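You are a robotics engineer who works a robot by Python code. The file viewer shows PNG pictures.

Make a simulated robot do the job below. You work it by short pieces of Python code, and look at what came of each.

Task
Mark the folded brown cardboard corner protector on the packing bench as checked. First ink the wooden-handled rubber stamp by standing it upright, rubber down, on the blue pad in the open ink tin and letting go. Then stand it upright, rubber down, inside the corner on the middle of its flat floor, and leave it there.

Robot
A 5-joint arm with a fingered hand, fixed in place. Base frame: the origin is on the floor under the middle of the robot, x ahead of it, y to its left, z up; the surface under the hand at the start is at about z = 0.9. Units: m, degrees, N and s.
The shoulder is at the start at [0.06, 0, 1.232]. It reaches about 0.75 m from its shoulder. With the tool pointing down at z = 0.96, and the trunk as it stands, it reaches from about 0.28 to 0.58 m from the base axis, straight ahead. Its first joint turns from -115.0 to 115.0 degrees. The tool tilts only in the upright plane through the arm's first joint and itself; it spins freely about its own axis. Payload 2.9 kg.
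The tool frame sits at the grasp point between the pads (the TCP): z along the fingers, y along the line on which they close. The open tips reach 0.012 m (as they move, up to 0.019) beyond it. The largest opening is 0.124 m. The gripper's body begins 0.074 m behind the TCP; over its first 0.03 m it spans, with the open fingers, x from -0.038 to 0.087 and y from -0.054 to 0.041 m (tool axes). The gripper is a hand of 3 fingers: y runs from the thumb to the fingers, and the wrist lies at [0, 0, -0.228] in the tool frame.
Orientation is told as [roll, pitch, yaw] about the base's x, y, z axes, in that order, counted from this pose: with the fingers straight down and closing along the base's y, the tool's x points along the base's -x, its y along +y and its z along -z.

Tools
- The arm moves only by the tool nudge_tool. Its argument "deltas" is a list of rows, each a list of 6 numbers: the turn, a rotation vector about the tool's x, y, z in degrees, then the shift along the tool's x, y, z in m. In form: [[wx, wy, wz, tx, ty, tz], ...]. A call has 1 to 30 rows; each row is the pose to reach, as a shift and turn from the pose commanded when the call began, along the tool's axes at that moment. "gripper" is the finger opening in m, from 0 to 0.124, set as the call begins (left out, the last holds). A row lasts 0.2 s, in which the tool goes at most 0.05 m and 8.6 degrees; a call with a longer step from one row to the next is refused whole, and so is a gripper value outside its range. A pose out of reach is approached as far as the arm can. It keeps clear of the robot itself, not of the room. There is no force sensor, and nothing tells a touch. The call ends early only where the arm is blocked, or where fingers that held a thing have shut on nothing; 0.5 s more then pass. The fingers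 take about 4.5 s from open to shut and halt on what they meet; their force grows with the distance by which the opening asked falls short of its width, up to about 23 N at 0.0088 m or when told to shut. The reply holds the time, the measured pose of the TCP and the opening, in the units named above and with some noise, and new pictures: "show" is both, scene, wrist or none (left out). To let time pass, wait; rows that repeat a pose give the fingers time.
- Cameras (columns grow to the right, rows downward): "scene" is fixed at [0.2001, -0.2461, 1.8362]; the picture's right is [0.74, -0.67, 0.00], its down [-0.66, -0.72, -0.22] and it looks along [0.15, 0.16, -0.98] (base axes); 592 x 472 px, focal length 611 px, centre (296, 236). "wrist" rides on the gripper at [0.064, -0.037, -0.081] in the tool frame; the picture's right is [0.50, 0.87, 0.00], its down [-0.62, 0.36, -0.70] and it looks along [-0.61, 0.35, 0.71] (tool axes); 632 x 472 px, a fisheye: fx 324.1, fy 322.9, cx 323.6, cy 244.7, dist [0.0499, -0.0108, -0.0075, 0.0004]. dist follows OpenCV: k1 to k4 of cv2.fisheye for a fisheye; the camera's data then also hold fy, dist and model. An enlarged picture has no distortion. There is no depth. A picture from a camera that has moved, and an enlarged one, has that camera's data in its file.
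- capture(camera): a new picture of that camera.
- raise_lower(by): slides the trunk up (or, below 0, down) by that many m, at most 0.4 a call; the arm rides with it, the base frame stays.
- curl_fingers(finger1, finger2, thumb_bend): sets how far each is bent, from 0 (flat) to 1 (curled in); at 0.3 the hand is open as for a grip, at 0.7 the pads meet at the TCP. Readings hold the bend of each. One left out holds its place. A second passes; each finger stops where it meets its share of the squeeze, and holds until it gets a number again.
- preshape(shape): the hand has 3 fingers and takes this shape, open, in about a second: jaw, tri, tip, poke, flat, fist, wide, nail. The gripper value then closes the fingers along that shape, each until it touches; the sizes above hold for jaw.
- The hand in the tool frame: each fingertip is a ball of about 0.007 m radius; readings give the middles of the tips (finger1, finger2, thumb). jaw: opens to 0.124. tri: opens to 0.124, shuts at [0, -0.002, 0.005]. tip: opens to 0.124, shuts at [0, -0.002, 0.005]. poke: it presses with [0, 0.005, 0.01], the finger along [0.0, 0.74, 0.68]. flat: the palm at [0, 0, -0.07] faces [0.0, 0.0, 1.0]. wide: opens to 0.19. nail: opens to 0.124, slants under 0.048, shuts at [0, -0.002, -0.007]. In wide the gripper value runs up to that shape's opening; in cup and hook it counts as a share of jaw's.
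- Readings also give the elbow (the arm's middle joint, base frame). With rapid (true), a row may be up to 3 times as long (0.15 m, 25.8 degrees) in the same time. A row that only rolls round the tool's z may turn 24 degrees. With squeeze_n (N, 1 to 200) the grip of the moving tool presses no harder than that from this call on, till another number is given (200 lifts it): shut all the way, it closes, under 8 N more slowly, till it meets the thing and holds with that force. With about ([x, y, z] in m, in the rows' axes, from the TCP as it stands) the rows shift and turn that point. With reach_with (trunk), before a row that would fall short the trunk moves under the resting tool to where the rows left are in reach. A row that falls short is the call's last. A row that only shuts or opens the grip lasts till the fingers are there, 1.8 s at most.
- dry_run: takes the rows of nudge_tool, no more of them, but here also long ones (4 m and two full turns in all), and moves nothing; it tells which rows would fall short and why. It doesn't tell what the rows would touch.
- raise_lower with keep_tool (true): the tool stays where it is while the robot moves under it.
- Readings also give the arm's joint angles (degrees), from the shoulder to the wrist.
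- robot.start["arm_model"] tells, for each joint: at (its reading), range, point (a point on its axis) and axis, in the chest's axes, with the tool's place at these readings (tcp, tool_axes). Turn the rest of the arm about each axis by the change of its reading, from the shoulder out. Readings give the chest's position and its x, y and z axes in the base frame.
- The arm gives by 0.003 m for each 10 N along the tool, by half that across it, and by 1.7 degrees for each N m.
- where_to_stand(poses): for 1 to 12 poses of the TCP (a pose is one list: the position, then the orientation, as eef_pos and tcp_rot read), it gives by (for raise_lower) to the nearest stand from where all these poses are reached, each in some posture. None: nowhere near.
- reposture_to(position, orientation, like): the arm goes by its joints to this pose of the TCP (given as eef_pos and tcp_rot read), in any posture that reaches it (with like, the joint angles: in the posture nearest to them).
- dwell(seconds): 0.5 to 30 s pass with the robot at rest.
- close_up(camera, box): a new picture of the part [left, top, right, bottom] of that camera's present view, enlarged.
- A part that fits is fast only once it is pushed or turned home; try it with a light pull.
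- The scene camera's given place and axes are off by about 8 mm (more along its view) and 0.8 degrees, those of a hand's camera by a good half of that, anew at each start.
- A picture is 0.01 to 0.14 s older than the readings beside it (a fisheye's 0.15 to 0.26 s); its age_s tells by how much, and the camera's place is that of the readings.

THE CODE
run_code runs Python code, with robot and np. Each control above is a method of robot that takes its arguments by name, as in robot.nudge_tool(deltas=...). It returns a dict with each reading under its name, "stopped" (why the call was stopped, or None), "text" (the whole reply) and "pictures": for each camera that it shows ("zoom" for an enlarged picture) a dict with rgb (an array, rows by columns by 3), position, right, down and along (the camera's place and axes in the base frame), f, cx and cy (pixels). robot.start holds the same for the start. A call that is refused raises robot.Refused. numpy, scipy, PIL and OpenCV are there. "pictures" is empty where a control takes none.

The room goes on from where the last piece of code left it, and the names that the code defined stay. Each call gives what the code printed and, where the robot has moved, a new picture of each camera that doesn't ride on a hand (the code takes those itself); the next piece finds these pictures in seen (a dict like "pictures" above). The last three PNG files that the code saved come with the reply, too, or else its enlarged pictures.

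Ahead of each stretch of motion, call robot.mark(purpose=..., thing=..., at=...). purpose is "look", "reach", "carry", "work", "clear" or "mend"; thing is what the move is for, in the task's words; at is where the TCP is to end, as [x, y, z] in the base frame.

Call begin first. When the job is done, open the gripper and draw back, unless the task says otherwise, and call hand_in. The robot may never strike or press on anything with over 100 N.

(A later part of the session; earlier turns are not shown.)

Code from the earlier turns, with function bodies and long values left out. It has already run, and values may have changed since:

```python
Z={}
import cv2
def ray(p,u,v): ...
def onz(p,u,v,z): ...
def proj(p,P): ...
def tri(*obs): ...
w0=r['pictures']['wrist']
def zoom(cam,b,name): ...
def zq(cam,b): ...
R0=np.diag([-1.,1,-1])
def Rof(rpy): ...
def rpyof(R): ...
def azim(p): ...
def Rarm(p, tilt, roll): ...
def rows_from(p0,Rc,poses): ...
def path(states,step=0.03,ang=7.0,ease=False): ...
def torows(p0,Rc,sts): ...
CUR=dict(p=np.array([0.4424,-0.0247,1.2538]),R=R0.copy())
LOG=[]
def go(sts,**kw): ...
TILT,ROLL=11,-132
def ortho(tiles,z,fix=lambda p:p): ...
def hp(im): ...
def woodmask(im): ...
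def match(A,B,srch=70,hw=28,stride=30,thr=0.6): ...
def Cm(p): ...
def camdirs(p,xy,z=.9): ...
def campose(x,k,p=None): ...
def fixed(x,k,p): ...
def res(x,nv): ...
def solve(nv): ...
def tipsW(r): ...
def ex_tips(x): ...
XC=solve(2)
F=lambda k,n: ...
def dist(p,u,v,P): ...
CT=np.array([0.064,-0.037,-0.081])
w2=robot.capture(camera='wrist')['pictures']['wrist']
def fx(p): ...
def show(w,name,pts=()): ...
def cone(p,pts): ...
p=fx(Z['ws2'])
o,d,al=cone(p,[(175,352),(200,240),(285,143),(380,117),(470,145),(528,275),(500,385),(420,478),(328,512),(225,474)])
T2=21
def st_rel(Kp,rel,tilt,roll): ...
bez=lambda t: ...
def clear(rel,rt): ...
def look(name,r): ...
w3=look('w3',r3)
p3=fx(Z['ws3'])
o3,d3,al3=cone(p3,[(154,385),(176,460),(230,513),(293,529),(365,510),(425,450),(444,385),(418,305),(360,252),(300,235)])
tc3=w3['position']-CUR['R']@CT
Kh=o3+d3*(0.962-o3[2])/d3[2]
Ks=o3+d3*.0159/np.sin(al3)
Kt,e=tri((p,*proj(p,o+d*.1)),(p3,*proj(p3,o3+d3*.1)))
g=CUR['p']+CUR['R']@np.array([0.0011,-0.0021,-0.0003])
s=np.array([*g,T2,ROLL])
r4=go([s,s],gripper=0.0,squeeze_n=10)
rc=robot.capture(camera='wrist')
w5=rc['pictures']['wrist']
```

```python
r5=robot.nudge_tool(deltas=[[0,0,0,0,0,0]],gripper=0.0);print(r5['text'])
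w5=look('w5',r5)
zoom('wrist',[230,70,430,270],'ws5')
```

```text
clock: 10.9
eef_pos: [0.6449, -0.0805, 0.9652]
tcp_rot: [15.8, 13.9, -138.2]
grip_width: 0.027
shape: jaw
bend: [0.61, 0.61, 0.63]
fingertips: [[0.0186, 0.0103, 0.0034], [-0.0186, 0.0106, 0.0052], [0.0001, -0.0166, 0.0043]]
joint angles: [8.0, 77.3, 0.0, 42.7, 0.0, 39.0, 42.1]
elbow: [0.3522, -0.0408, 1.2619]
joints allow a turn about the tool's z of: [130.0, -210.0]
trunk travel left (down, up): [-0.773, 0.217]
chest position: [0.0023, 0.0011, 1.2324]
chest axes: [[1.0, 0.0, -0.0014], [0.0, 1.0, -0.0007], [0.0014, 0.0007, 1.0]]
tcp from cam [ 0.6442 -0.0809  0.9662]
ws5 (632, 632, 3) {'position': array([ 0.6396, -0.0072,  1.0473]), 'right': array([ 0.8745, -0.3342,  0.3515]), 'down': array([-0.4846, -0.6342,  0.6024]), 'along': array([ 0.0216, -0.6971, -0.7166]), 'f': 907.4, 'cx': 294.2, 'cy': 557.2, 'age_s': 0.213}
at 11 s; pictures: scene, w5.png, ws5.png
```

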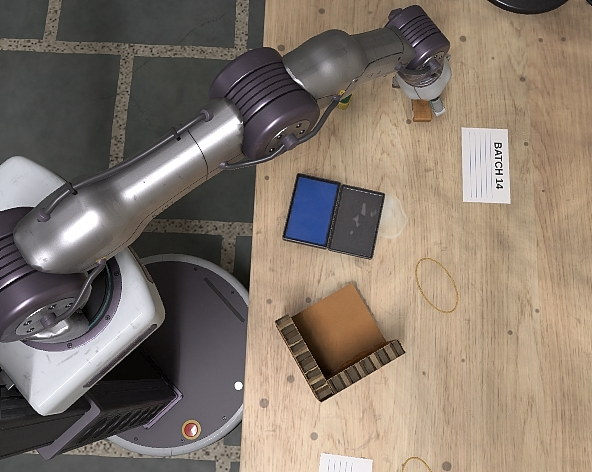

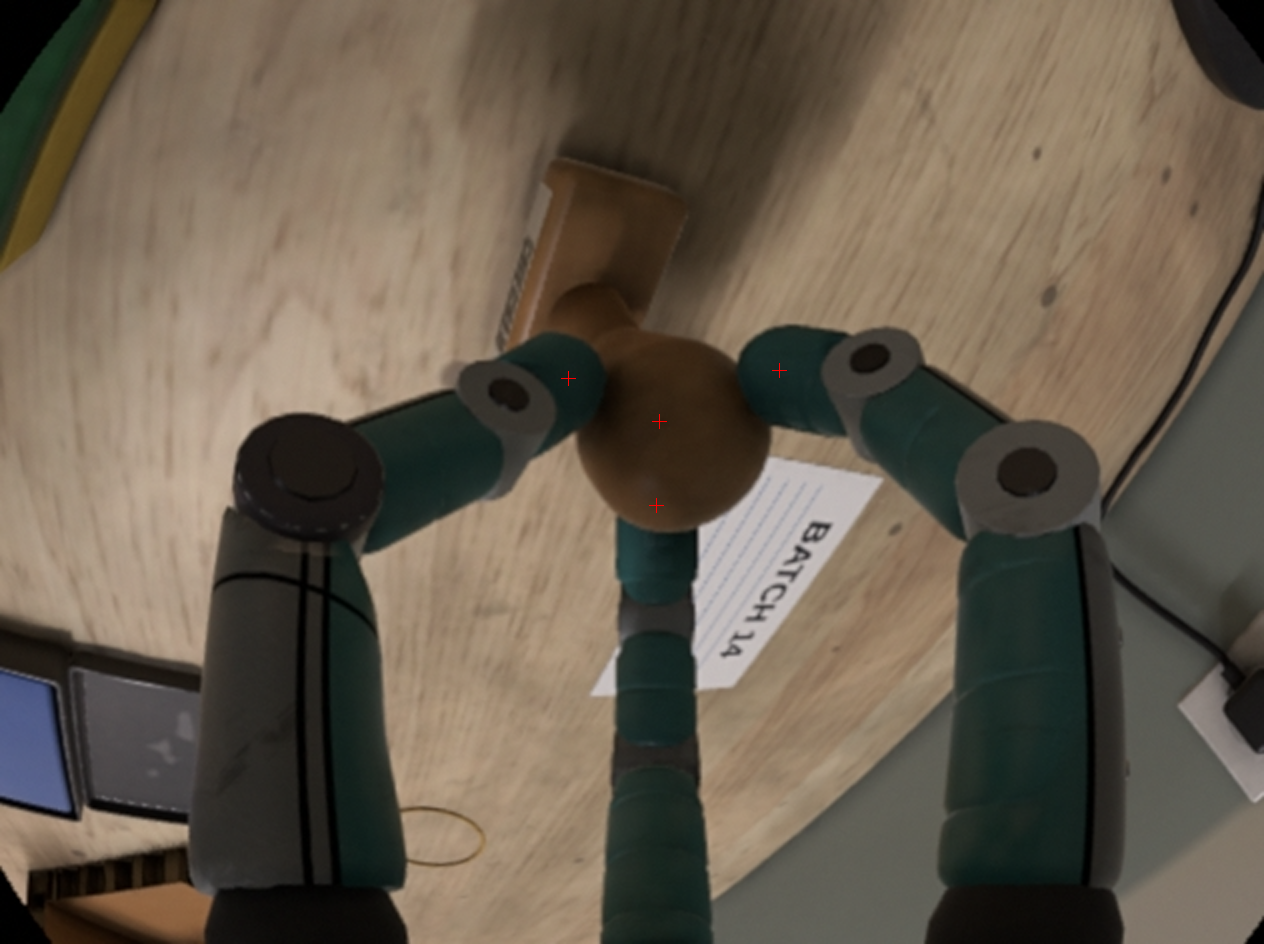

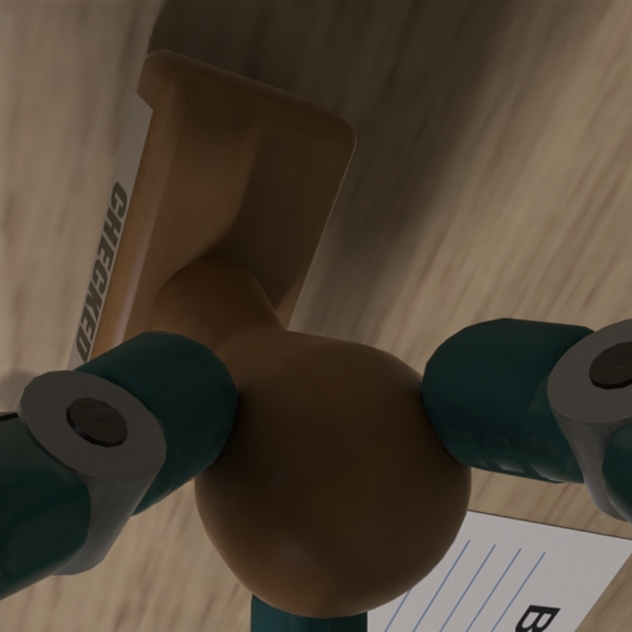

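```python
pc=np.array([onz(F('s','tin'),*q,0.915) for q in [(115,75),(268,108),(217,345),(63,312)]]);PAD=pc.mean(0);print(pc,PAD)
t2=zq('scene',[270,160,420,275]);print('tin shift px',cv2.phaseCorrelate(hp(Z['tin']['rgb']),hp(t2['rgb'])))
GRASP=dict(CUR)
# stamp's bottom middle in the tool frame (measured TCP)
tc5=np.array([0.6445,-0.0807,0.9657])
BOT=CUR['R'].T@(np.array([0.6443,-0.0805,XC[0]+0.0007])-tc5);print(BOT)
T3=23.7
END=st_rel(PAD+[0,0,0.013],BOT,T3,ROLL);print(END)
def cubic(a,b,c,d,ts): return [(1-t)**3*a+3*t*(1-t)**2*b+3*t*t*(1-t)*c+t**3*d for t in ts]
a=CUR['s']
sts=cubic(a,a+[-0.005,0,0.075,0,0],END+[0,0,0.05,0,0],END,[.04,.11,.19,.28,.37,.46,.55,.64,.73,.82,.9,.96,1])
print(robot.dry_run(deltas=torows(CUR['p'],CUR['R'],sts))['text'])
robot.mark(purpose='carry',thing='rubber stamp onto the blue pad',at=[float(x) for x in END[:3]-[0,0,.013]])
r6=go(sts)
w6=look('w6',r6)
zoom('wrist',[230,70,430,270],'ws6')
zoom('scene',[270,160,420,275],'tin6')
```

```text
[[ 0.4119 -0.0381  0.915 ]
 [ 0.4475 -0.0896  0.915 ]
 [ 0.3661 -0.1462  0.915 ]
 [ 0.3307 -0.0957  0.915 ]] [ 0.389  -0.0924  0.915 ]
tin shift px ((0.00865772549087751, 0.02416954860586884), 0.9506929228040907)
[-0.015  -0.0169  0.0583]
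[   0.3864   -0.0918    0.9905   23.7    -132.    ]
every row is in reach
fingertips at the last pose, as now bent (base frame): [[0.407, -0.091, 0.995], [0.378, -0.112, 0.984], [0.38, -0.079, 0.982]]
clock: 14.8
eef_pos: [0.3857, -0.0934, 0.9896]
tcp_rot: [18.1, 15.5, -145.3]
grip_width: 0.0266
shape: jaw
bend: [0.61, 0.61, 0.63]
fingertips: [[0.0182, 0.0095, 0.0052], [-0.0184, 0.0109, 0.0039], [0.0004, -0.0171, 0.0051]]
joint angles: [16.0, 42.5, 0.0, 139.7, 0.0, -25.9, 41.8]
elbow: [0.2776, -0.0591, 1.426]
joints allow a turn about the tool's z of: [130.0, -210.0]
trunk travel left (down, up): [-0.773, 0.217]
chest position: [0.0006, 0.0017, 1.2321]
chest axes: [[1.0, 0.0, -0.0006], [0.0, 1.0, -0.0007], [0.0006, 0.0007, 1.0]]
stopped None cmd [ 0.3864 -0.0918  0.9905] [  18.0672   15.6021 -145.2909]
tcp from cam [ 0.3869 -0.0921  0.9896]
ws6 (632, 632, 3) {'position': array([ 0.3888, -0.0175,  1.0699]), 'right': array([ 0.8054, -0.4445,  0.3921]), 'down': array([-0.5913, -0.5563,  0.5839]), 'along': array([-0.0415, -0.7021, -0.7108]), 'f': 907.4, 'cx': 294.2, 'cy': 557.2, 'age_s': 0.193}
tin6 (472, 592, 3) {'position': array([ 0.2001, -0.2461,  1.8362]), 'right': array([ 0.741 , -0.6715,  0.    ]), 'down': array([-0.6553, -0.7231, -0.2186]), 'along': array([ 0.1468,  0.162 , -0.9758]), 'f': 2410.7, 'cx': 102.6, 'cy': 309.0, 'age_s': 0.103}
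at 15 s; pictures: scene, w6.png, ws6.png, tin6.png
```

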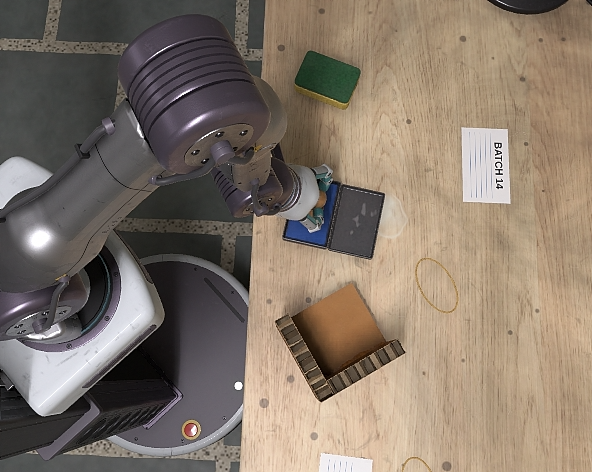

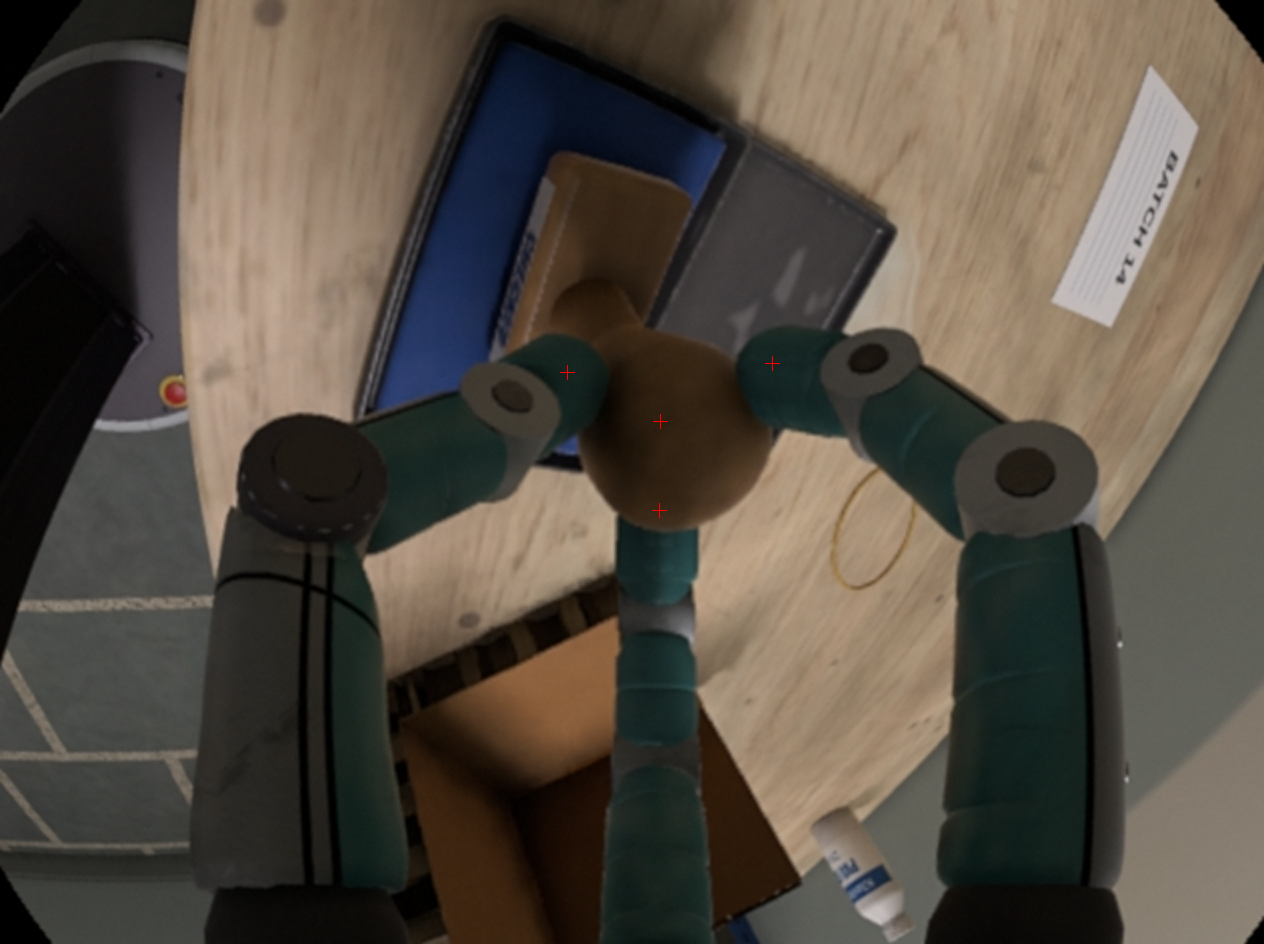

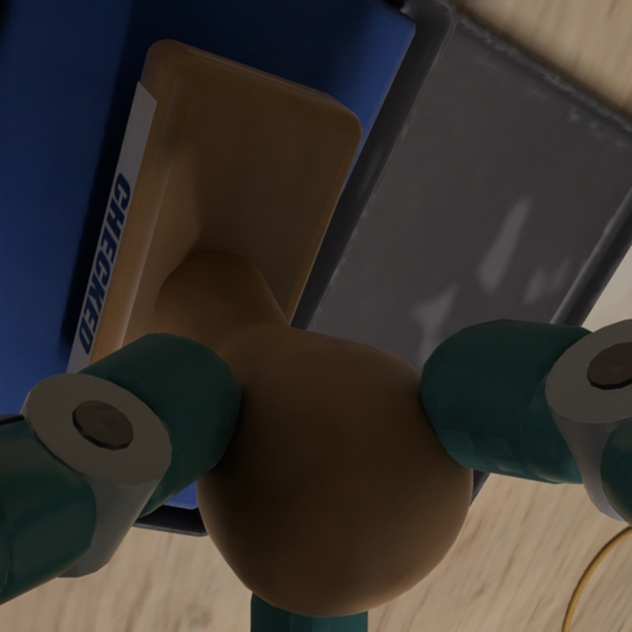

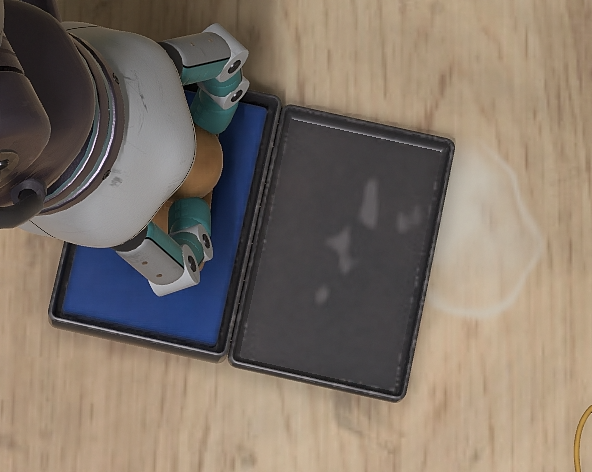

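```python
p6=fx(Z['ws6']);W6=fx(w6)
print('pad',tri((F('s','tin'),268,108),(p6,415,22),(F(1,'wt1'),375,268)),tri((F('s','tin'),115,75),(W6,506/2,38/2),(F(1,'wt1'),104,184)),tri((F('s','tin'),217,345),(p6,198,510)))
o6,d6,al6=cone(p6,[(198,490),(215,552),(265,599),(335,616),(400,593),(450,550),(472,485),(400,358),(350,341)])
K6,e=tri((p6,*proj(p6,o6+d6*.1)),(F('s','tin6'),180,160));print('knob',K6,e,o6+d6*.0159/np.sin(al6))
print('neck base',onz(p6,221,312,0.944),'ref (standing)',onz(p3,197,228,0.919),Kh)
print('block end',onz(p6,178,68,.944),onz(p6,350,135,.944),'label',onz(p6,157,101,.941))
print('corner floor',tri((F('s','corner'),133,160),(W6,403/2,718/2)),tri((F('s','corner'),253,358),(W6,511/2,797/2)),'top',tri((F('s','corner'),492,232),(W6,801/2,882/2)))
zoom('wrist',[180,270,410,472],'wc6')
```

```text
pad (array([ 0.4476, -0.0903,  0.913 ]), [0.0011237999421287552, 0.0008132458591169156, 0.0008671974261356183]) (array([ 0.4118, -0.0386,  0.9152]), [0.00045463100670429504, 0.00036090798093547233, 0.0002042742862075863]) (array([ 0.3655, -0.1461,  0.9157]), [0.00043629660374850434, 0.00043629660374837174])
knob [ 0.3896 -0.0948  0.9881] [0.0004409010441564719, 0.0004409010441563004] [ 0.3892 -0.0954  0.9873]
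neck base [ 0.3913 -0.0945  0.944 ] ref (standing) [ 0.6443 -0.0803  0.919 ] [ 0.6442 -0.08    0.962 ]
block end [ 0.4038 -0.0634  0.944 ] [ 0.4201 -0.0841  0.944 ] label [ 0.3997 -0.0661  0.941 ]
corner floor (array([ 0.2507, -0.1919,  0.9232]), [0.0022744652264753114, 0.0022744652264752737]) (array([ 0.2298, -0.2894,  0.9234]), [0.0034849951689211647, 0.003484995168921218]) top (array([ 0.3297, -0.3153,  1.0219]), [0.0008209026092876644, 0.000820902609287716])
wc6 (632, 632, 3) {'position': array([ 0.3888, -0.0175,  1.0699]), 'right': array([ 0.8054, -0.4445,  0.3921]), 'down': array([-0.5913, -0.5563,  0.5839]), 'along': array([-0.0415, -0.7021, -0.7108]), 'f': 717.3, 'cx': 401.7, 'cy': -31.6, 'age_s': 0.193}
at 15 s; pictures: wc6.png
```

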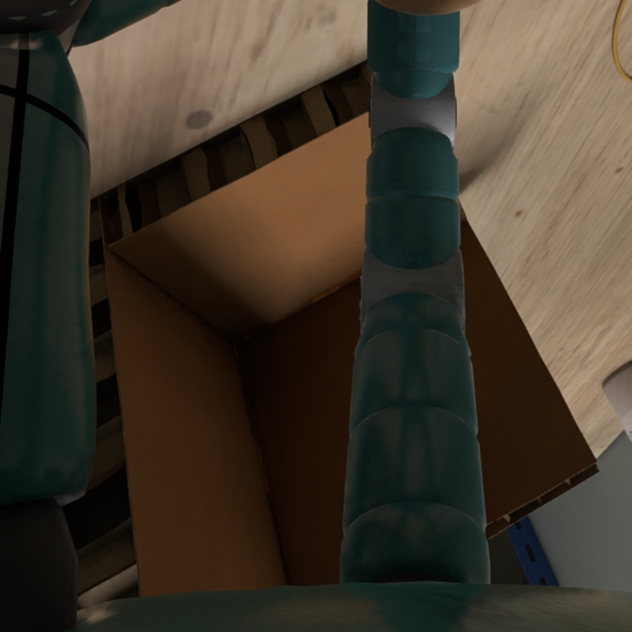

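```python
a=CUR['s'];b=a+[0,0.0015,-0.0138,-1.4,0]
robot.mark(purpose='carry',thing='rubber stamp onto the blue pad',at=[float(x) for x in b[:3]])
r7=go([a+(b-a)*t for t in (.35,.68,.9,1)])
w7=look('w7',r7)
zoom('wrist',[230,70,430,270],'ws7')
```

```text
clock: 16.1
eef_pos: [0.387, -0.0915, 0.978]
tcp_rot: [17.0, 14.7, -145.5]
grip_width: 0.0269
shape: jaw
bend: [0.61, 0.61, 0.63]
fingertips: [[0.0178, 0.0103, 0.0034], [-0.0183, 0.0105, 0.0039], [-0.0004, -0.0155, 0.0046]]
joint angles: [15.8, 45.0, 0.0, 138.0, 0.0, -25.3, 41.9]
elbow: [0.2823, -0.0647, 1.4163]
joints allow a turn about the tool's z of: [130.0, -210.0]
trunk travel left (down, up): [-0.773, 0.217]
chest position: [0.0002, 0.0019, 1.2322]
chest axes: [[1.0, 0.0, -0.0002], [0.0, 1.0, -0.0008], [0.0002, 0.0008, 1.0]]
stopped None cmd [ 0.3864 -0.0903  0.9767] [  16.9505   14.7088 -145.3386]
tcp from cam [ 0.3875 -0.091   0.9778]
ws7 (632, 632, 3) {'position': array([ 0.3909, -0.0169,  1.0586]), 'right': array([ 0.8134, -0.4458,  0.3736]), 'down': array([-0.579 , -0.5599,  0.5926]), 'along': array([-0.055 , -0.6984, -0.7136]), 'f': 907.4, 'cx': 294.2, 'cy': 557.2, 'age_s': 0.194}
at 16 s; pictures: scene, w7.png, ws7.png
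```

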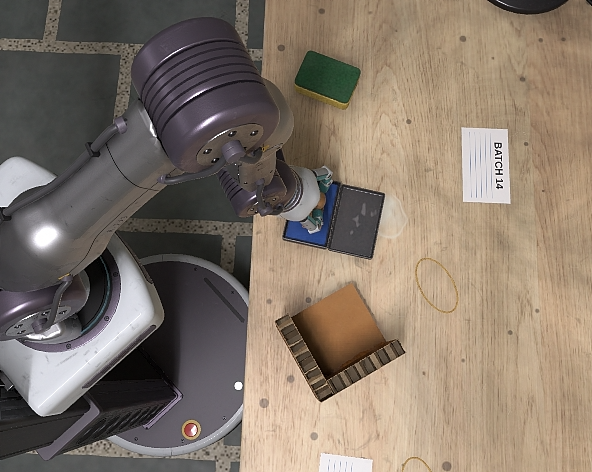

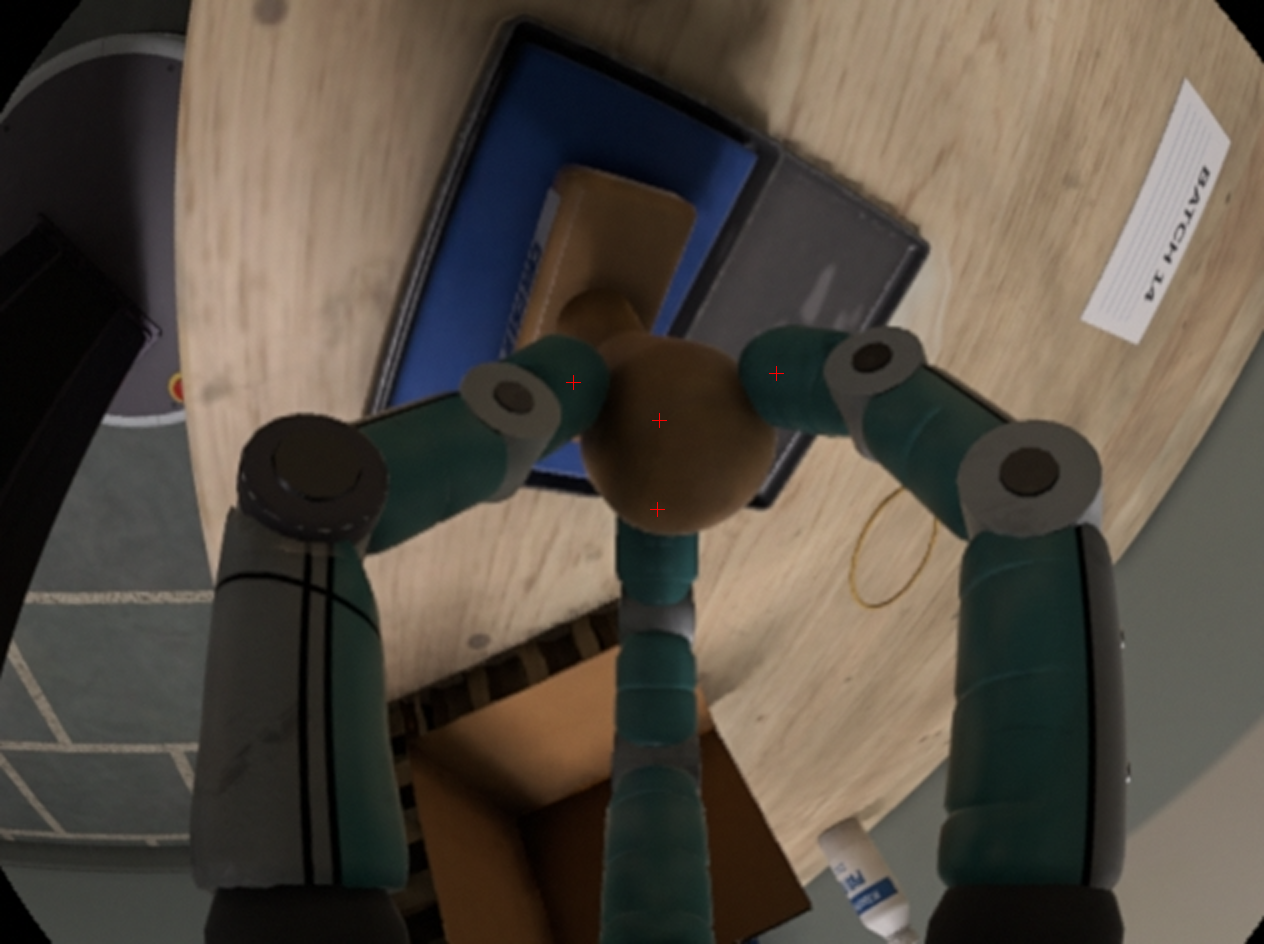

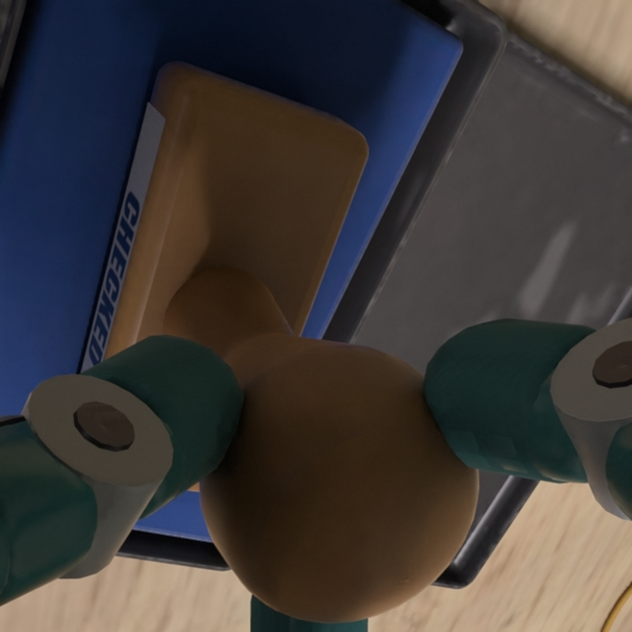

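```python
robot.mark(purpose='clear',thing='rubber stamp on the blue pad',at=[float(x) for x in CUR['p']])
r8=robot.nudge_tool(deltas=[[0,0,0,0,0,0]],gripper=0.066);print(r8['text'])
w8=look('w8',r8)
zoom('wrist',[230,70,430,270],'ws8')
zoom('scene',[280,165,380,255],'tin8')
```

```text
clock: 17.3
eef_pos: [0.386, -0.0912, 0.9764]
tcp_rot: [17.0, 14.6, -145.6]
grip_width: 0.0657
shape: jaw
bend: [0.49, 0.49, 0.49]
fingertips: [[0.0339, 0.0194, 0.0049], [-0.034, 0.0205, 0.0055], [-0.0003, -0.0383, 0.0045]]
joint angles: [15.8, 45.2, 0.0, 138.0, 0.0, -25.5, 42.0]
elbow: [0.2827, -0.0655, 1.4175]
joints allow a turn about the tool's z of: [130.0, -210.0]
trunk travel left (down, up): [-0.773, 0.217]
chest position: [0.0006, 0.0017, 1.2321]
chest axes: [[1.0, 0.0, -0.0005], [0.0, 1.0, -0.0007], [0.0005, 0.0007, 1.0]]
tcp from cam [ 0.3871 -0.0916  0.9773]
ws8 (632, 632, 3) {'position': array([ 0.3905, -0.0175,  1.0581]), 'right': array([ 0.8145, -0.4462,  0.3706]), 'down': array([-0.5773, -0.5604,  0.5938]), 'along': array([-0.0573, -0.6977, -0.7141]), 'f': 907.4, 'cx': 294.2, 'cy': 557.2, 'age_s': 0.194}
tin8 (472, 592, 3) {'position': array([ 0.2001, -0.2461,  1.8362]), 'right': array([ 0.741 , -0.6715,  0.    ]), 'down': array([-0.6553, -0.7231, -0.2186]), 'along': array([ 0.1468,  0.162 , -0.9758]), 'f': 3203.4, 'cx': 117.7, 'cy': 372.4, 'age_s': 0.07}
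at 17 s; pictures: scene, w8.png, ws8.png, tin8.png
```

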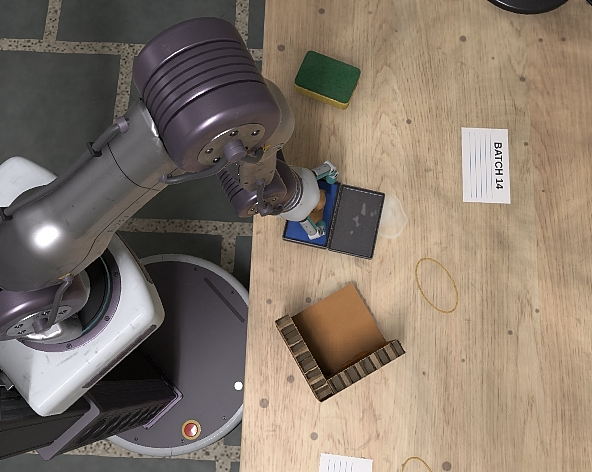

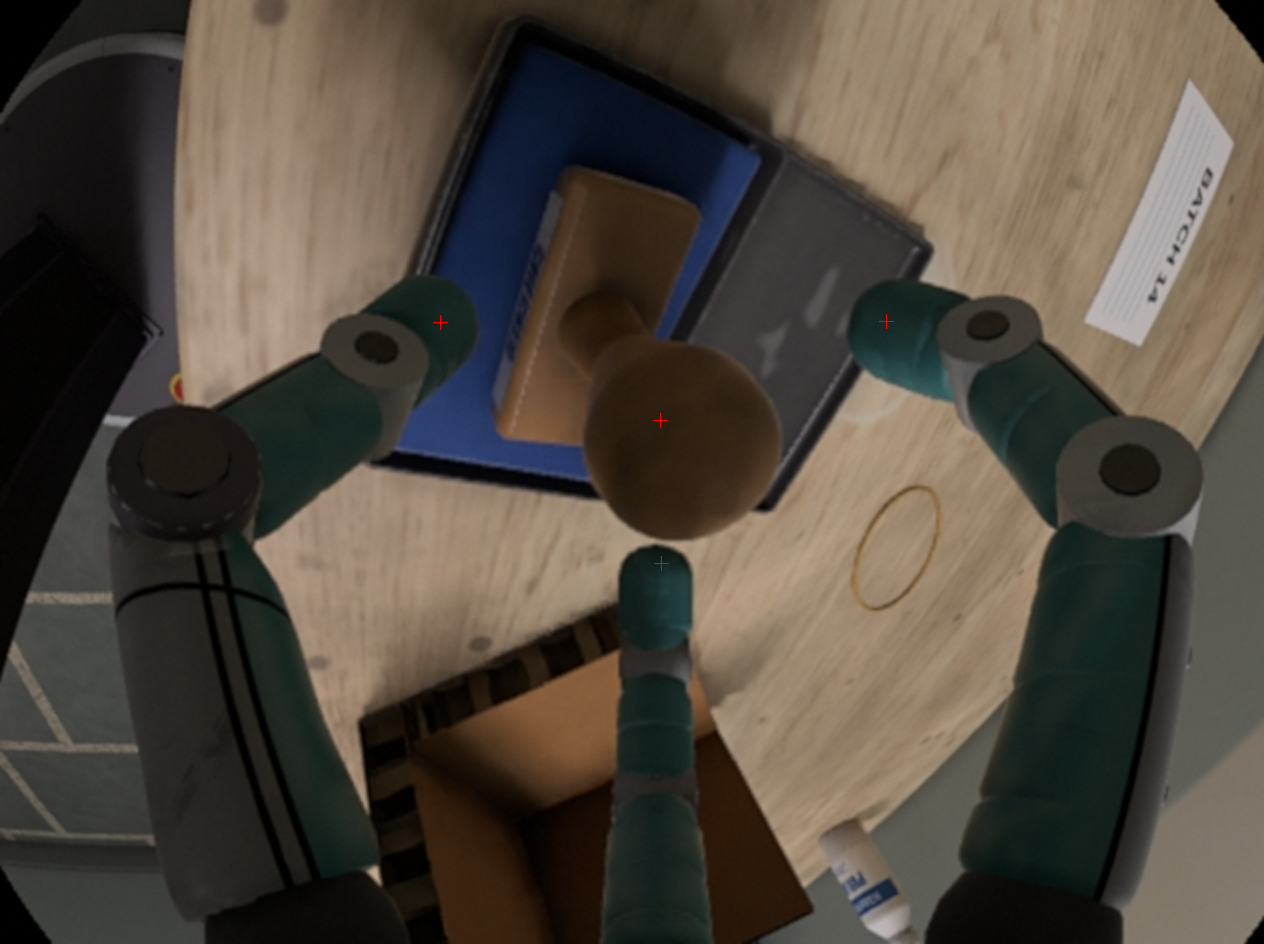

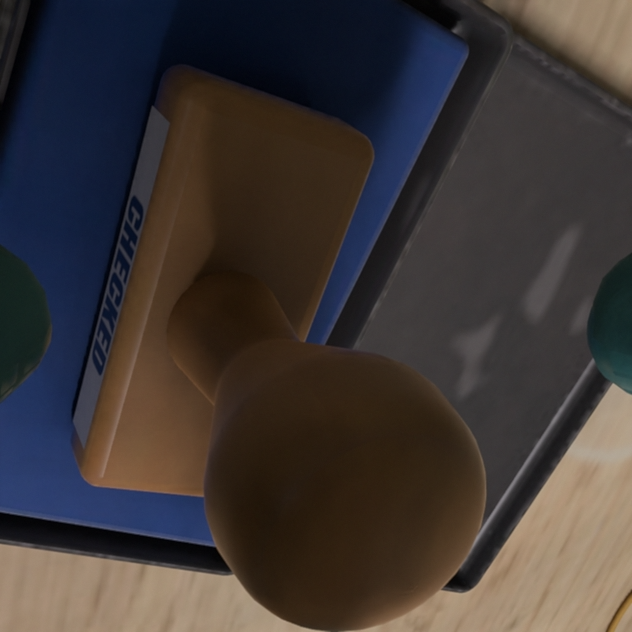

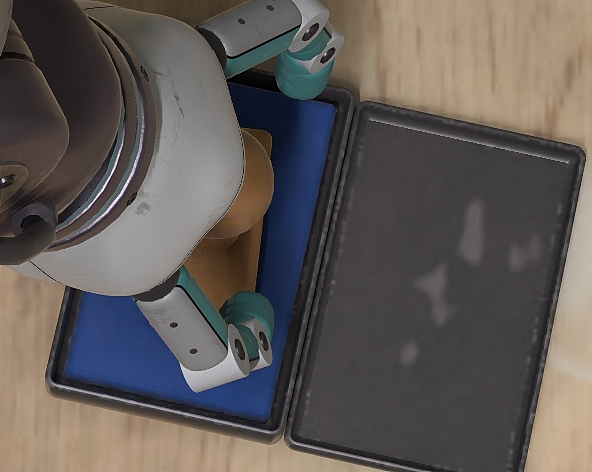

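```python
p8=fx(Z['ws8']);tc8=w8['position']-CUR['R']@CT
o8,d8,al8=cone(p8,[(204,490),(224,562),(275,614),(340,631),(410,610),(465,560),(486,490),(465,418),(410,366),(355,350)])
K8,e=tri((p8,*proj(p8,o8+d8*.1)),(F('s','tin8'),215,180));print('knob',K8,e,o8+d8*.0159/np.sin(al8),o8+d8*(.975-o8[2])/d8[2],'neck',onz(p8,229,332,.932))
R6=LOG[-2][0]['R'];print('held rel',R6.T@(o6+d6*.0159/np.sin(al6)-(w6['position']-R6@CT)))
def joint_tool(w,R,u,v,ang,side):
    o,d=ray(fx(w),u/2,v/2);tc=w['position']-R@CT;o=R.T@(o-tc);d=R.T@d
    e=np.array([np.cos(np.radians(ang)),np.sin(np.radians(ang)),0]);n=np.cross([0,0,1],e)*side
    P=o+d*(0.006-o@n)/(d@n);return round(P@e,4),round(P[2],4)
print('held',joint_tool(w6,R6,317,468,270,1),joint_tool(w6,R6,1025,472,30,-1),joint_tool(w6,R6,868,358,30,-1))
print('0.052',joint_tool(w2,LOG[1][0]['R'],217,460,270,1),joint_tool(w2,LOG[1][0]['R'],1096,467,30,-1),joint_tool(w2,LOG[1][0]['R'],945,336,30,-1))
print('0.124',joint_tool(w0,R0,172,460,270,1),joint_tool(w0,R0,1155,473,30,-1))
c2=zq('scene',[265,270,415,410]);print('corner shift px',cv2.phaseCorrelate(hp(Z['corner']['rgb']),hp(c2['rgb'])))
FL=np.array([onz(F('s','corner'),*q,0.923) for q in [(131,160),(336,42),(453,242),(246,366)]]);print(FL,FL.mean(0))
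TP=np.array([onz(F('s','corner'),*q,1.021) for q in [(122,146),(252,373),(492,232)]]);print(TP)
pc6=fx(Z['wc6']);print('wrist floor',[onz(pc6,*q,.923) for q in [(108,248),(238,342),(466,220)]],onz(pc6,596,462,1.021))
print(tri((F('s','corner'),131,160),(pc6,108,248)),tri((F('s','corner'),453,242),(pc6,466,220)),tri((F('s','corner'),492,232),(pc6,596,462)))
```

```text
knob [ 0.3895 -0.0934  0.9794] [0.00028129650941927396, 0.00028129650941931527] [ 0.3892 -0.0948  0.9779] [ 0.3893 -0.0975  0.975 ] neck [ 0.3895 -0.097   0.932 ]
held rel [-0.0007  0.0031  0.0033]
held (np.float64(0.0431), np.float64(-0.0355)) (np.float64(0.0445), np.float64(-0.0357)) (np.float64(0.0341), np.float64(-0.0092))
0.052 (np.float64(0.0521), np.float64(-0.0392)) (np.float64(0.0514), np.float64(-0.0383)) (np.float64(0.0445), np.float64(-0.0108))
0.124 (np.float64(0.0561), np.float64(-0.041)) (np.float64(0.0564), np.float64(-0.0415))
corner shift px ((-0.01120985191590762, 0.00871121714951073), 1.019824955622355)
[[ 0.2518 -0.1928  0.923 ]
 [ 0.3549 -0.2164  0.923 ]
 [ 0.3313 -0.3149  0.923 ]
 [ 0.2282 -0.2917  0.923 ]] [ 0.2916 -0.2539  0.923 ]
[[ 0.2468 -0.1924  1.021 ]
 [ 0.2245 -0.2906  1.021 ]
 [ 0.3306 -0.3155  1.021 ]]
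wrist floor [array([ 0.247 , -0.1922,  0.923 ]), array([ 0.2252, -0.2898,  0.923 ]), array([ 0.3289, -0.3164,  0.923 ])] [ 0.3301 -0.3124  1.021 ]
(array([ 0.2502, -0.1916,  0.9247]), [0.0020102841894469644, 0.002010284189447015]) (array([ 0.3302, -0.3146,  0.9242]), [0.0009207366726626163, 0.0009207366726625407]) (array([ 0.3301, -0.3154,  1.0206]), [0.0005843144968970934, 0.0005843144968969714])
at 17 s; pictures: 146_zoom.png
```

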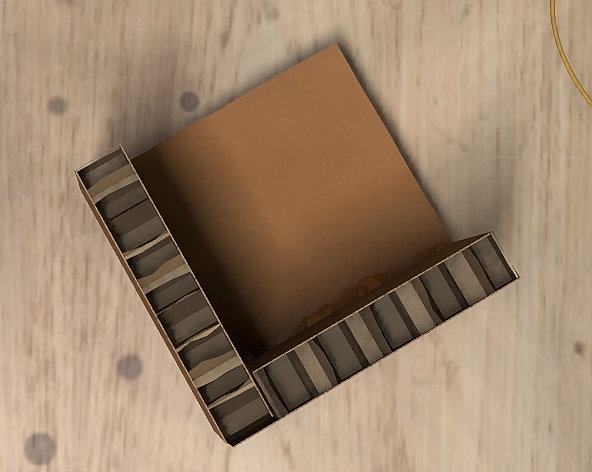

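```python
KP=np.array([0.3893,-0.0962,0.9762])
off=0.5*(tc8+np.array(r8['eef_pos']))-CUR['p'];print(off)
KC=KP-off*0.7
rel0=CUR['R'].T@(KC-CUR['p']);rel1=np.array([-0.0004,0.0024,0.0037]);t0=CUR['s'][3];print(rel0)
sts=[st_rel(KC,rel0+(rel1-rel0)*t,t0*(1-t),ROLL) for t in (.08,.22,.38,.55,.71,.85,.95,1)]
print(robot.dry_run(deltas=torows(CUR['p'],CUR['R'],sts))['text'])
robot.mark(purpose='reach',thing='rubber stamp',at=[float(x) for x in sts[-1][:3]])
r9=go(sts)
w9=look('w9',r9)
zoom('wrist',[230,70,430,270],'ws9')
```

```text
[ 0.0002 -0.0011  0.0002]
[-0.0007  0.0054  0.0021]
every row is in reach
fingertips at the last pose, as now bent (base frame): [[0.427, -0.093, 0.975], [0.37, -0.129, 0.975], [0.367, -0.061, 0.975]]
clock: 19.4
eef_pos: [0.3879, -0.0954, 0.9803]
tcp_rot: [-0.1, -0.1, -148.0]
grip_width: 0.0657
shape: jaw
bend: [0.49, 0.49, 0.49]
fingertips: [[0.0339, 0.0194, 0.0049], [-0.034, 0.0205, 0.0055], [-0.0003, -0.0383, 0.0045]]
joint angles: [16.2, 46.4, 0.0, 114.1, 0.0, 19.6, 41.7]
elbow: [0.2832, -0.0651, 1.4098]
joints allow a turn about the tool's z of: [130.0, -210.0]
trunk travel left (down, up): [-0.773, 0.217]
chest position: [0.0008, 0.0016, 1.2321]
chest axes: [[1.0, 0.0, -0.0007], [0.0, 1.0, -0.0006], [0.0007, 0.0006, 1.0]]
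stopped None cmd [ 0.3883 -0.0932  0.9798] [   0.        0.     -147.9231]
tcp from cam [ 0.3895 -0.0951  0.9795]
ws9 (632, 632, 3) {'position': array([ 0.4241, -0.0298,  1.0605]), 'right': array([ 0.8832, -0.4689, -0.0027]), 'down': array([-0.332 , -0.6292,  0.7027]), 'along': array([-0.3312, -0.6198, -0.7114]), 'f': 907.4, 'cx': 294.2, 'cy': 557.2, 'age_s': 0.194}
at 19 s; pictures: scene, w9.png, ws9.png
```

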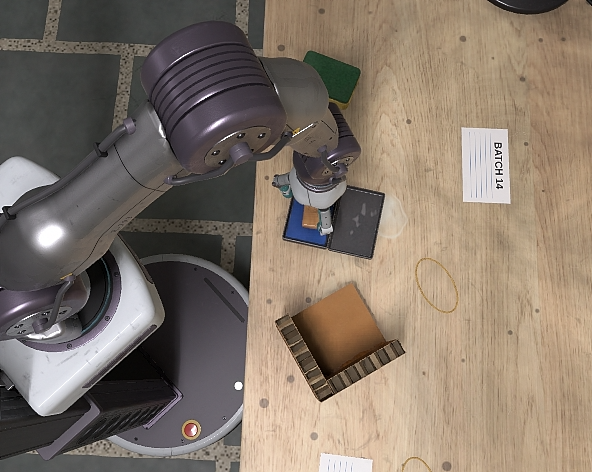

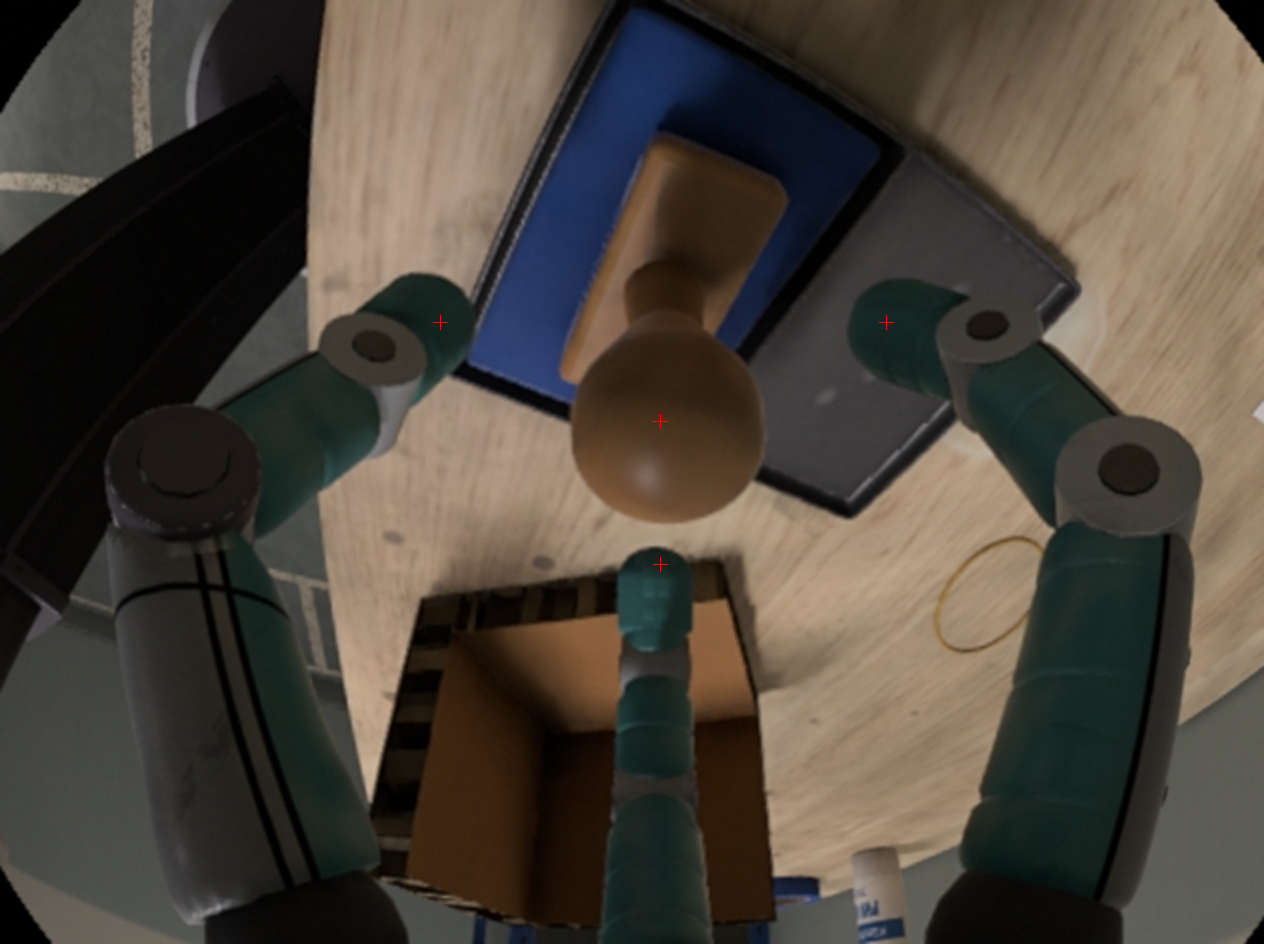

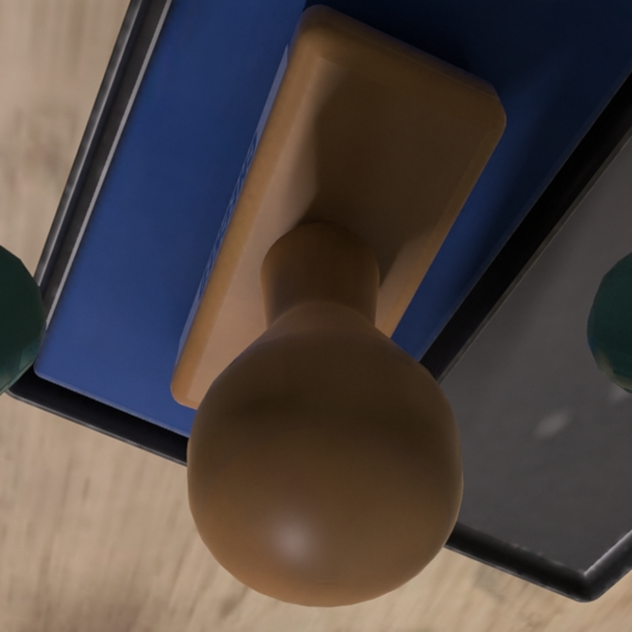

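```python
robot.mark(purpose='reach',thing='rubber stamp',at=[float(x) for x in CUR['p']])
r10=robot.nudge_tool(deltas=[[0,0,0,0,0,0]],gripper=0.0,squeeze_n=10);print(r10['text'])
w10=look('w10',r10)
zoom('wrist',[230,70,430,270],'ws10')
```

```text
clock: 21.8
eef_pos: [0.3883, -0.0934, 0.9798]
tcp_rot: [-0.1, 0.0, -147.9]
grip_width: 0.0264
shape: jaw
bend: [0.6, 0.62, 0.63]
fingertips: [[0.0186, 0.0113, 0.0053], [-0.0177, 0.0107, 0.004], [0.0003, -0.0171, 0.0046]]
joint angles: [16.2, 46.4, 0.0, 114.4, 0.0, 19.4, 41.8]
elbow: [0.2832, -0.0651, 1.4098]
joints allow a turn about the tool's z of: [130.0, -210.0]
trunk travel left (down, up): [-0.773, 0.217]
chest position: [0.0008, 0.0017, 1.2321]
chest axes: [[1.0, 0.0, -0.0007], [0.0, 1.0, -0.0007], [0.0007, 0.0007, 1.0]]
tcp from cam [ 0.3899 -0.0946  0.9801]
ws10 (632, 632, 3) {'position': array([ 0.4245, -0.0293,  1.0611]), 'right': array([ 0.8834, -0.4686, -0.0022]), 'down': array([-0.3323, -0.6297,  0.7022]), 'along': array([-0.3304, -0.6195, -0.712 ]), 'f': 907.4, 'cx': 294.2, 'cy': 557.2, 'age_s': 0.195}
at 22 s; pictures: scene, w10.png, ws10.png
```

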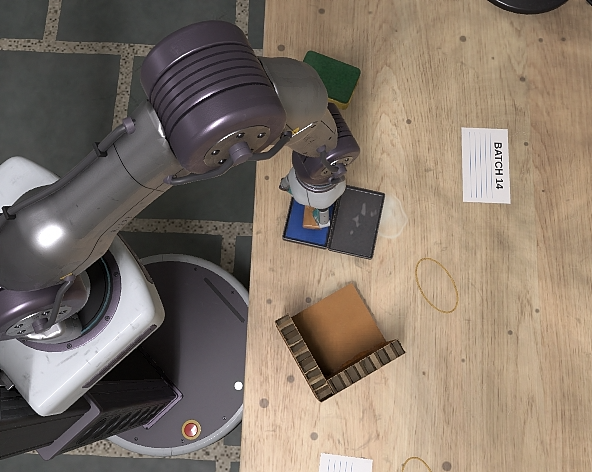

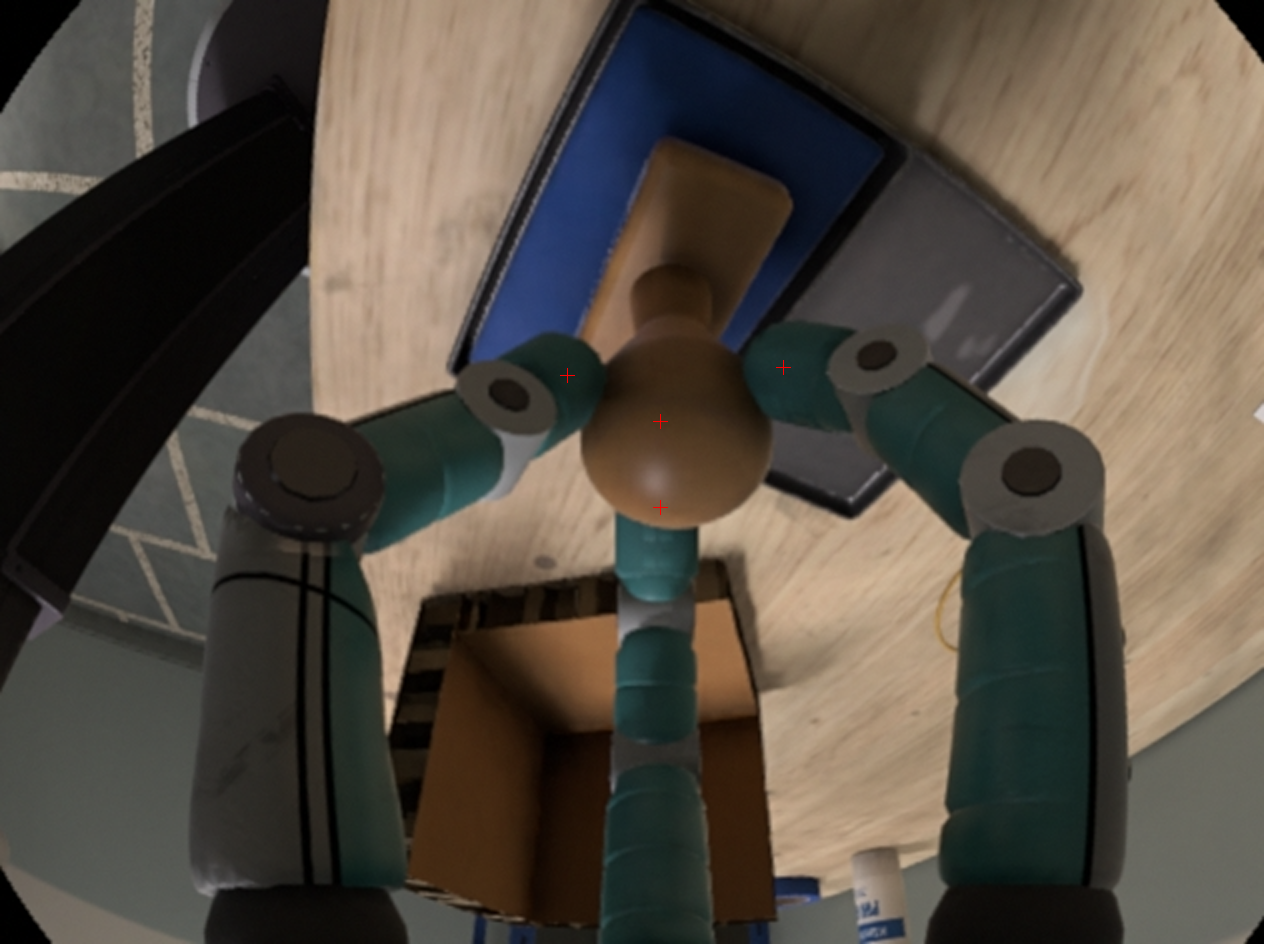

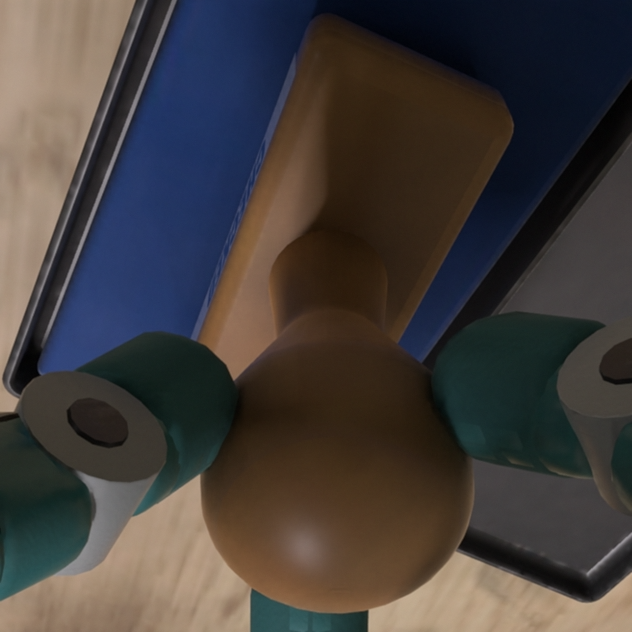

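```python
C0=np.array([0.2245,-0.2906]);ex=np.array([0.3306,-0.3155])-C0;LX=np.linalg.norm(ex);ex/=LX;ey=np.array([-ex[1],ex[0]]);LY=0.101
MID=C0+ex*LX/2+ey*LY/2;print('mid',MID)
def wall_d(P):
    q=np.array([(P[:2]-C0)@ex,(P[:2]-C0)@ey,P[2]])
    return min(np.linalg.norm(np.maximum(0,np.maximum(np.array(lo)-q,q-np.array(hi)))) for lo,hi in [((-.021,-.021,.9),(0,LY,1.021)),((-.021,-.021,.9),(LX,0,1.021))])
def hand_clear(s,prof):
    R=Rarm(s,s[3],s[4]);m=1
    for a in (30,150,270):
        e=np.array([np.cos(np.radians(a)),np.sin(np.radians(a)),0]);ch=[e*r+[0,0,z] for r,z in prof]
        for A,B in zip(ch[:-1],ch[1:]):
            for t in np.linspace(0,1,6): m=min(m,wall_d(s[:3]+R@(A+(B-A)*t))-.0095)
    return round(float(min(m,wall_d(s[:3]+R@CT)-.024)),4)
HELD=[(.021,.005),(.034,-.009),(.0445,-.0357),(.032,-.075)];OPEN=[(.033,.005),(.0445,-.011),(.052,-.039),(.032,-.075)]
a=CUR['s'];END=np.array([MID[0]+0.0004,MID[1]+0.004,1.0,0,ROLL])
sts=cubic(a,a+[0,0,0.075,0,0],END+[0.085,0.055,0.012,0,0],END,[.04,.11,.19,.28,.37,.46,.55,.64,.72,.8,.87,.93,.975,1])
cl=[hand_clear(s,HELD) for s in sts];print(cl,[round(wall_d(s[:3]-[0,0,.055])-.036,3) for s in sts]);print(np.array(sts)[:,:3])
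dr=robot.dry_run(deltas=torows(CUR['p'],CUR['R'],sts))['text'];print(dr)
if min(cl)>0.008 and 'every row' in dr:
    robot.mark(purpose='carry',thing='rubber stamp into the cardboard corner protector',at=[float(END[0]),float(END[1]),0.987])
    r11=go(sts)
    w11=look('w11',r11)
    zoom('wrist',[230,70,430,270],'ws11')
    zoom('scene',[265,270,415,410],'c11')
```

```text
mid [ 0.2891 -0.2539]
[0.1241, 0.123, 0.1202, 0.1149, 0.1073, 0.0976, 0.0867, 0.076, 0.0666, 0.055, 0.043, 0.0311, 0.0214, 0.0156] [np.float64(0.136), np.float64(0.134), np.float64(0.129), np.float64(0.121), np.float64(0.111), np.float64(0.1), np.float64(0.087), np.float64(0.073), np.float64(0.062), np.float64(0.051), np.float64(0.041), np.float64(0.032), np.float64(0.023), np.float64(0.018)]
[[ 0.3882 -0.0937  0.9882]
 [ 0.3877 -0.0967  1.0004]
 [ 0.3864 -0.1032  1.0108]
 [ 0.3838 -0.1139  1.0183]
 [ 0.3797 -0.1274  1.0222]
 [ 0.3739 -0.1433  1.023 ]
 [ 0.3662 -0.1608  1.0214]
 [ 0.3563 -0.1793  1.018 ]
 [ 0.3454 -0.196   1.0141]
 [ 0.3324 -0.2125  1.0097]
 [ 0.3192 -0.2264  1.0059]
 [ 0.3063 -0.2377  1.0029]
 [ 0.2957 -0.2457  1.001 ]
 [ 0.2895 -0.2499  1.    ]]
every row is in reach
fingertips at the last pose, as now bent (base frame): [[0.308, -0.261, 0.995], [0.271, -0.261, 0.996], [0.289, -0.233, 0.996]]
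clock: 25.9
eef_pos: [0.2904, -0.2498, 1.0004]
tcp_rot: [0.1, 0.1, -179.3]
grip_width: 0.0264
shape: jaw
bend: [0.6, 0.62, 0.63]
fingertips: [[0.0186, 0.0113, 0.0053], [-0.0177, 0.0107, 0.004], [0.0002, -0.0178, 0.0052]]
joint angles: [47.4, 42.6, 0.0, 115.1, 0.0, 22.2, 41.9]
elbow: [0.2103, -0.1626, 1.4267]
joints allow a turn about the tool's z of: [130.0, -210.0]
trunk travel left (down, up): [-0.773, 0.217]
chest position: [0.0004, -0.0002, 1.2325]
chest axes: [[1.0, 0.0, -0.0003], [0.0, 1.0, 0.0001], [0.0003, -0.0001, 1.0]]
stopped None cmd [ 0.2895 -0.2499  1.    ] [   0.       0.    -179.507]
tcp from cam [ 0.2902 -0.2494  0.9992]
ws11 (632, 632, 3) {'position': array([ 0.3539, -0.2119,  1.0802]), 'right': array([ 0.5104, -0.86  ,  0.0005]), 'down': array([-0.6126, -0.3632,  0.702 ]), 'along': array([-0.6035, -0.3586, -0.7122]), 'f': 907.4, 'cx': 294.2, 'cy': 557.2, 'age_s': 0.196}
c11 (472, 592, 3) {'position': array([ 0.2001, -0.2461,  1.8362]), 'right': array([ 0.741 , -0.6715,  0.    ]), 'down': array([-0.6553, -0.7231, -0.2186]), 'along': array([ 0.1468,  0.162 , -0.9758]), 'f': 2059.3, 'cx': 147.7, 'cy': -114.6, 'age_s': 0.072}
at 26 s; pictures: scene, w11.png, ws11.png, c11.png
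```

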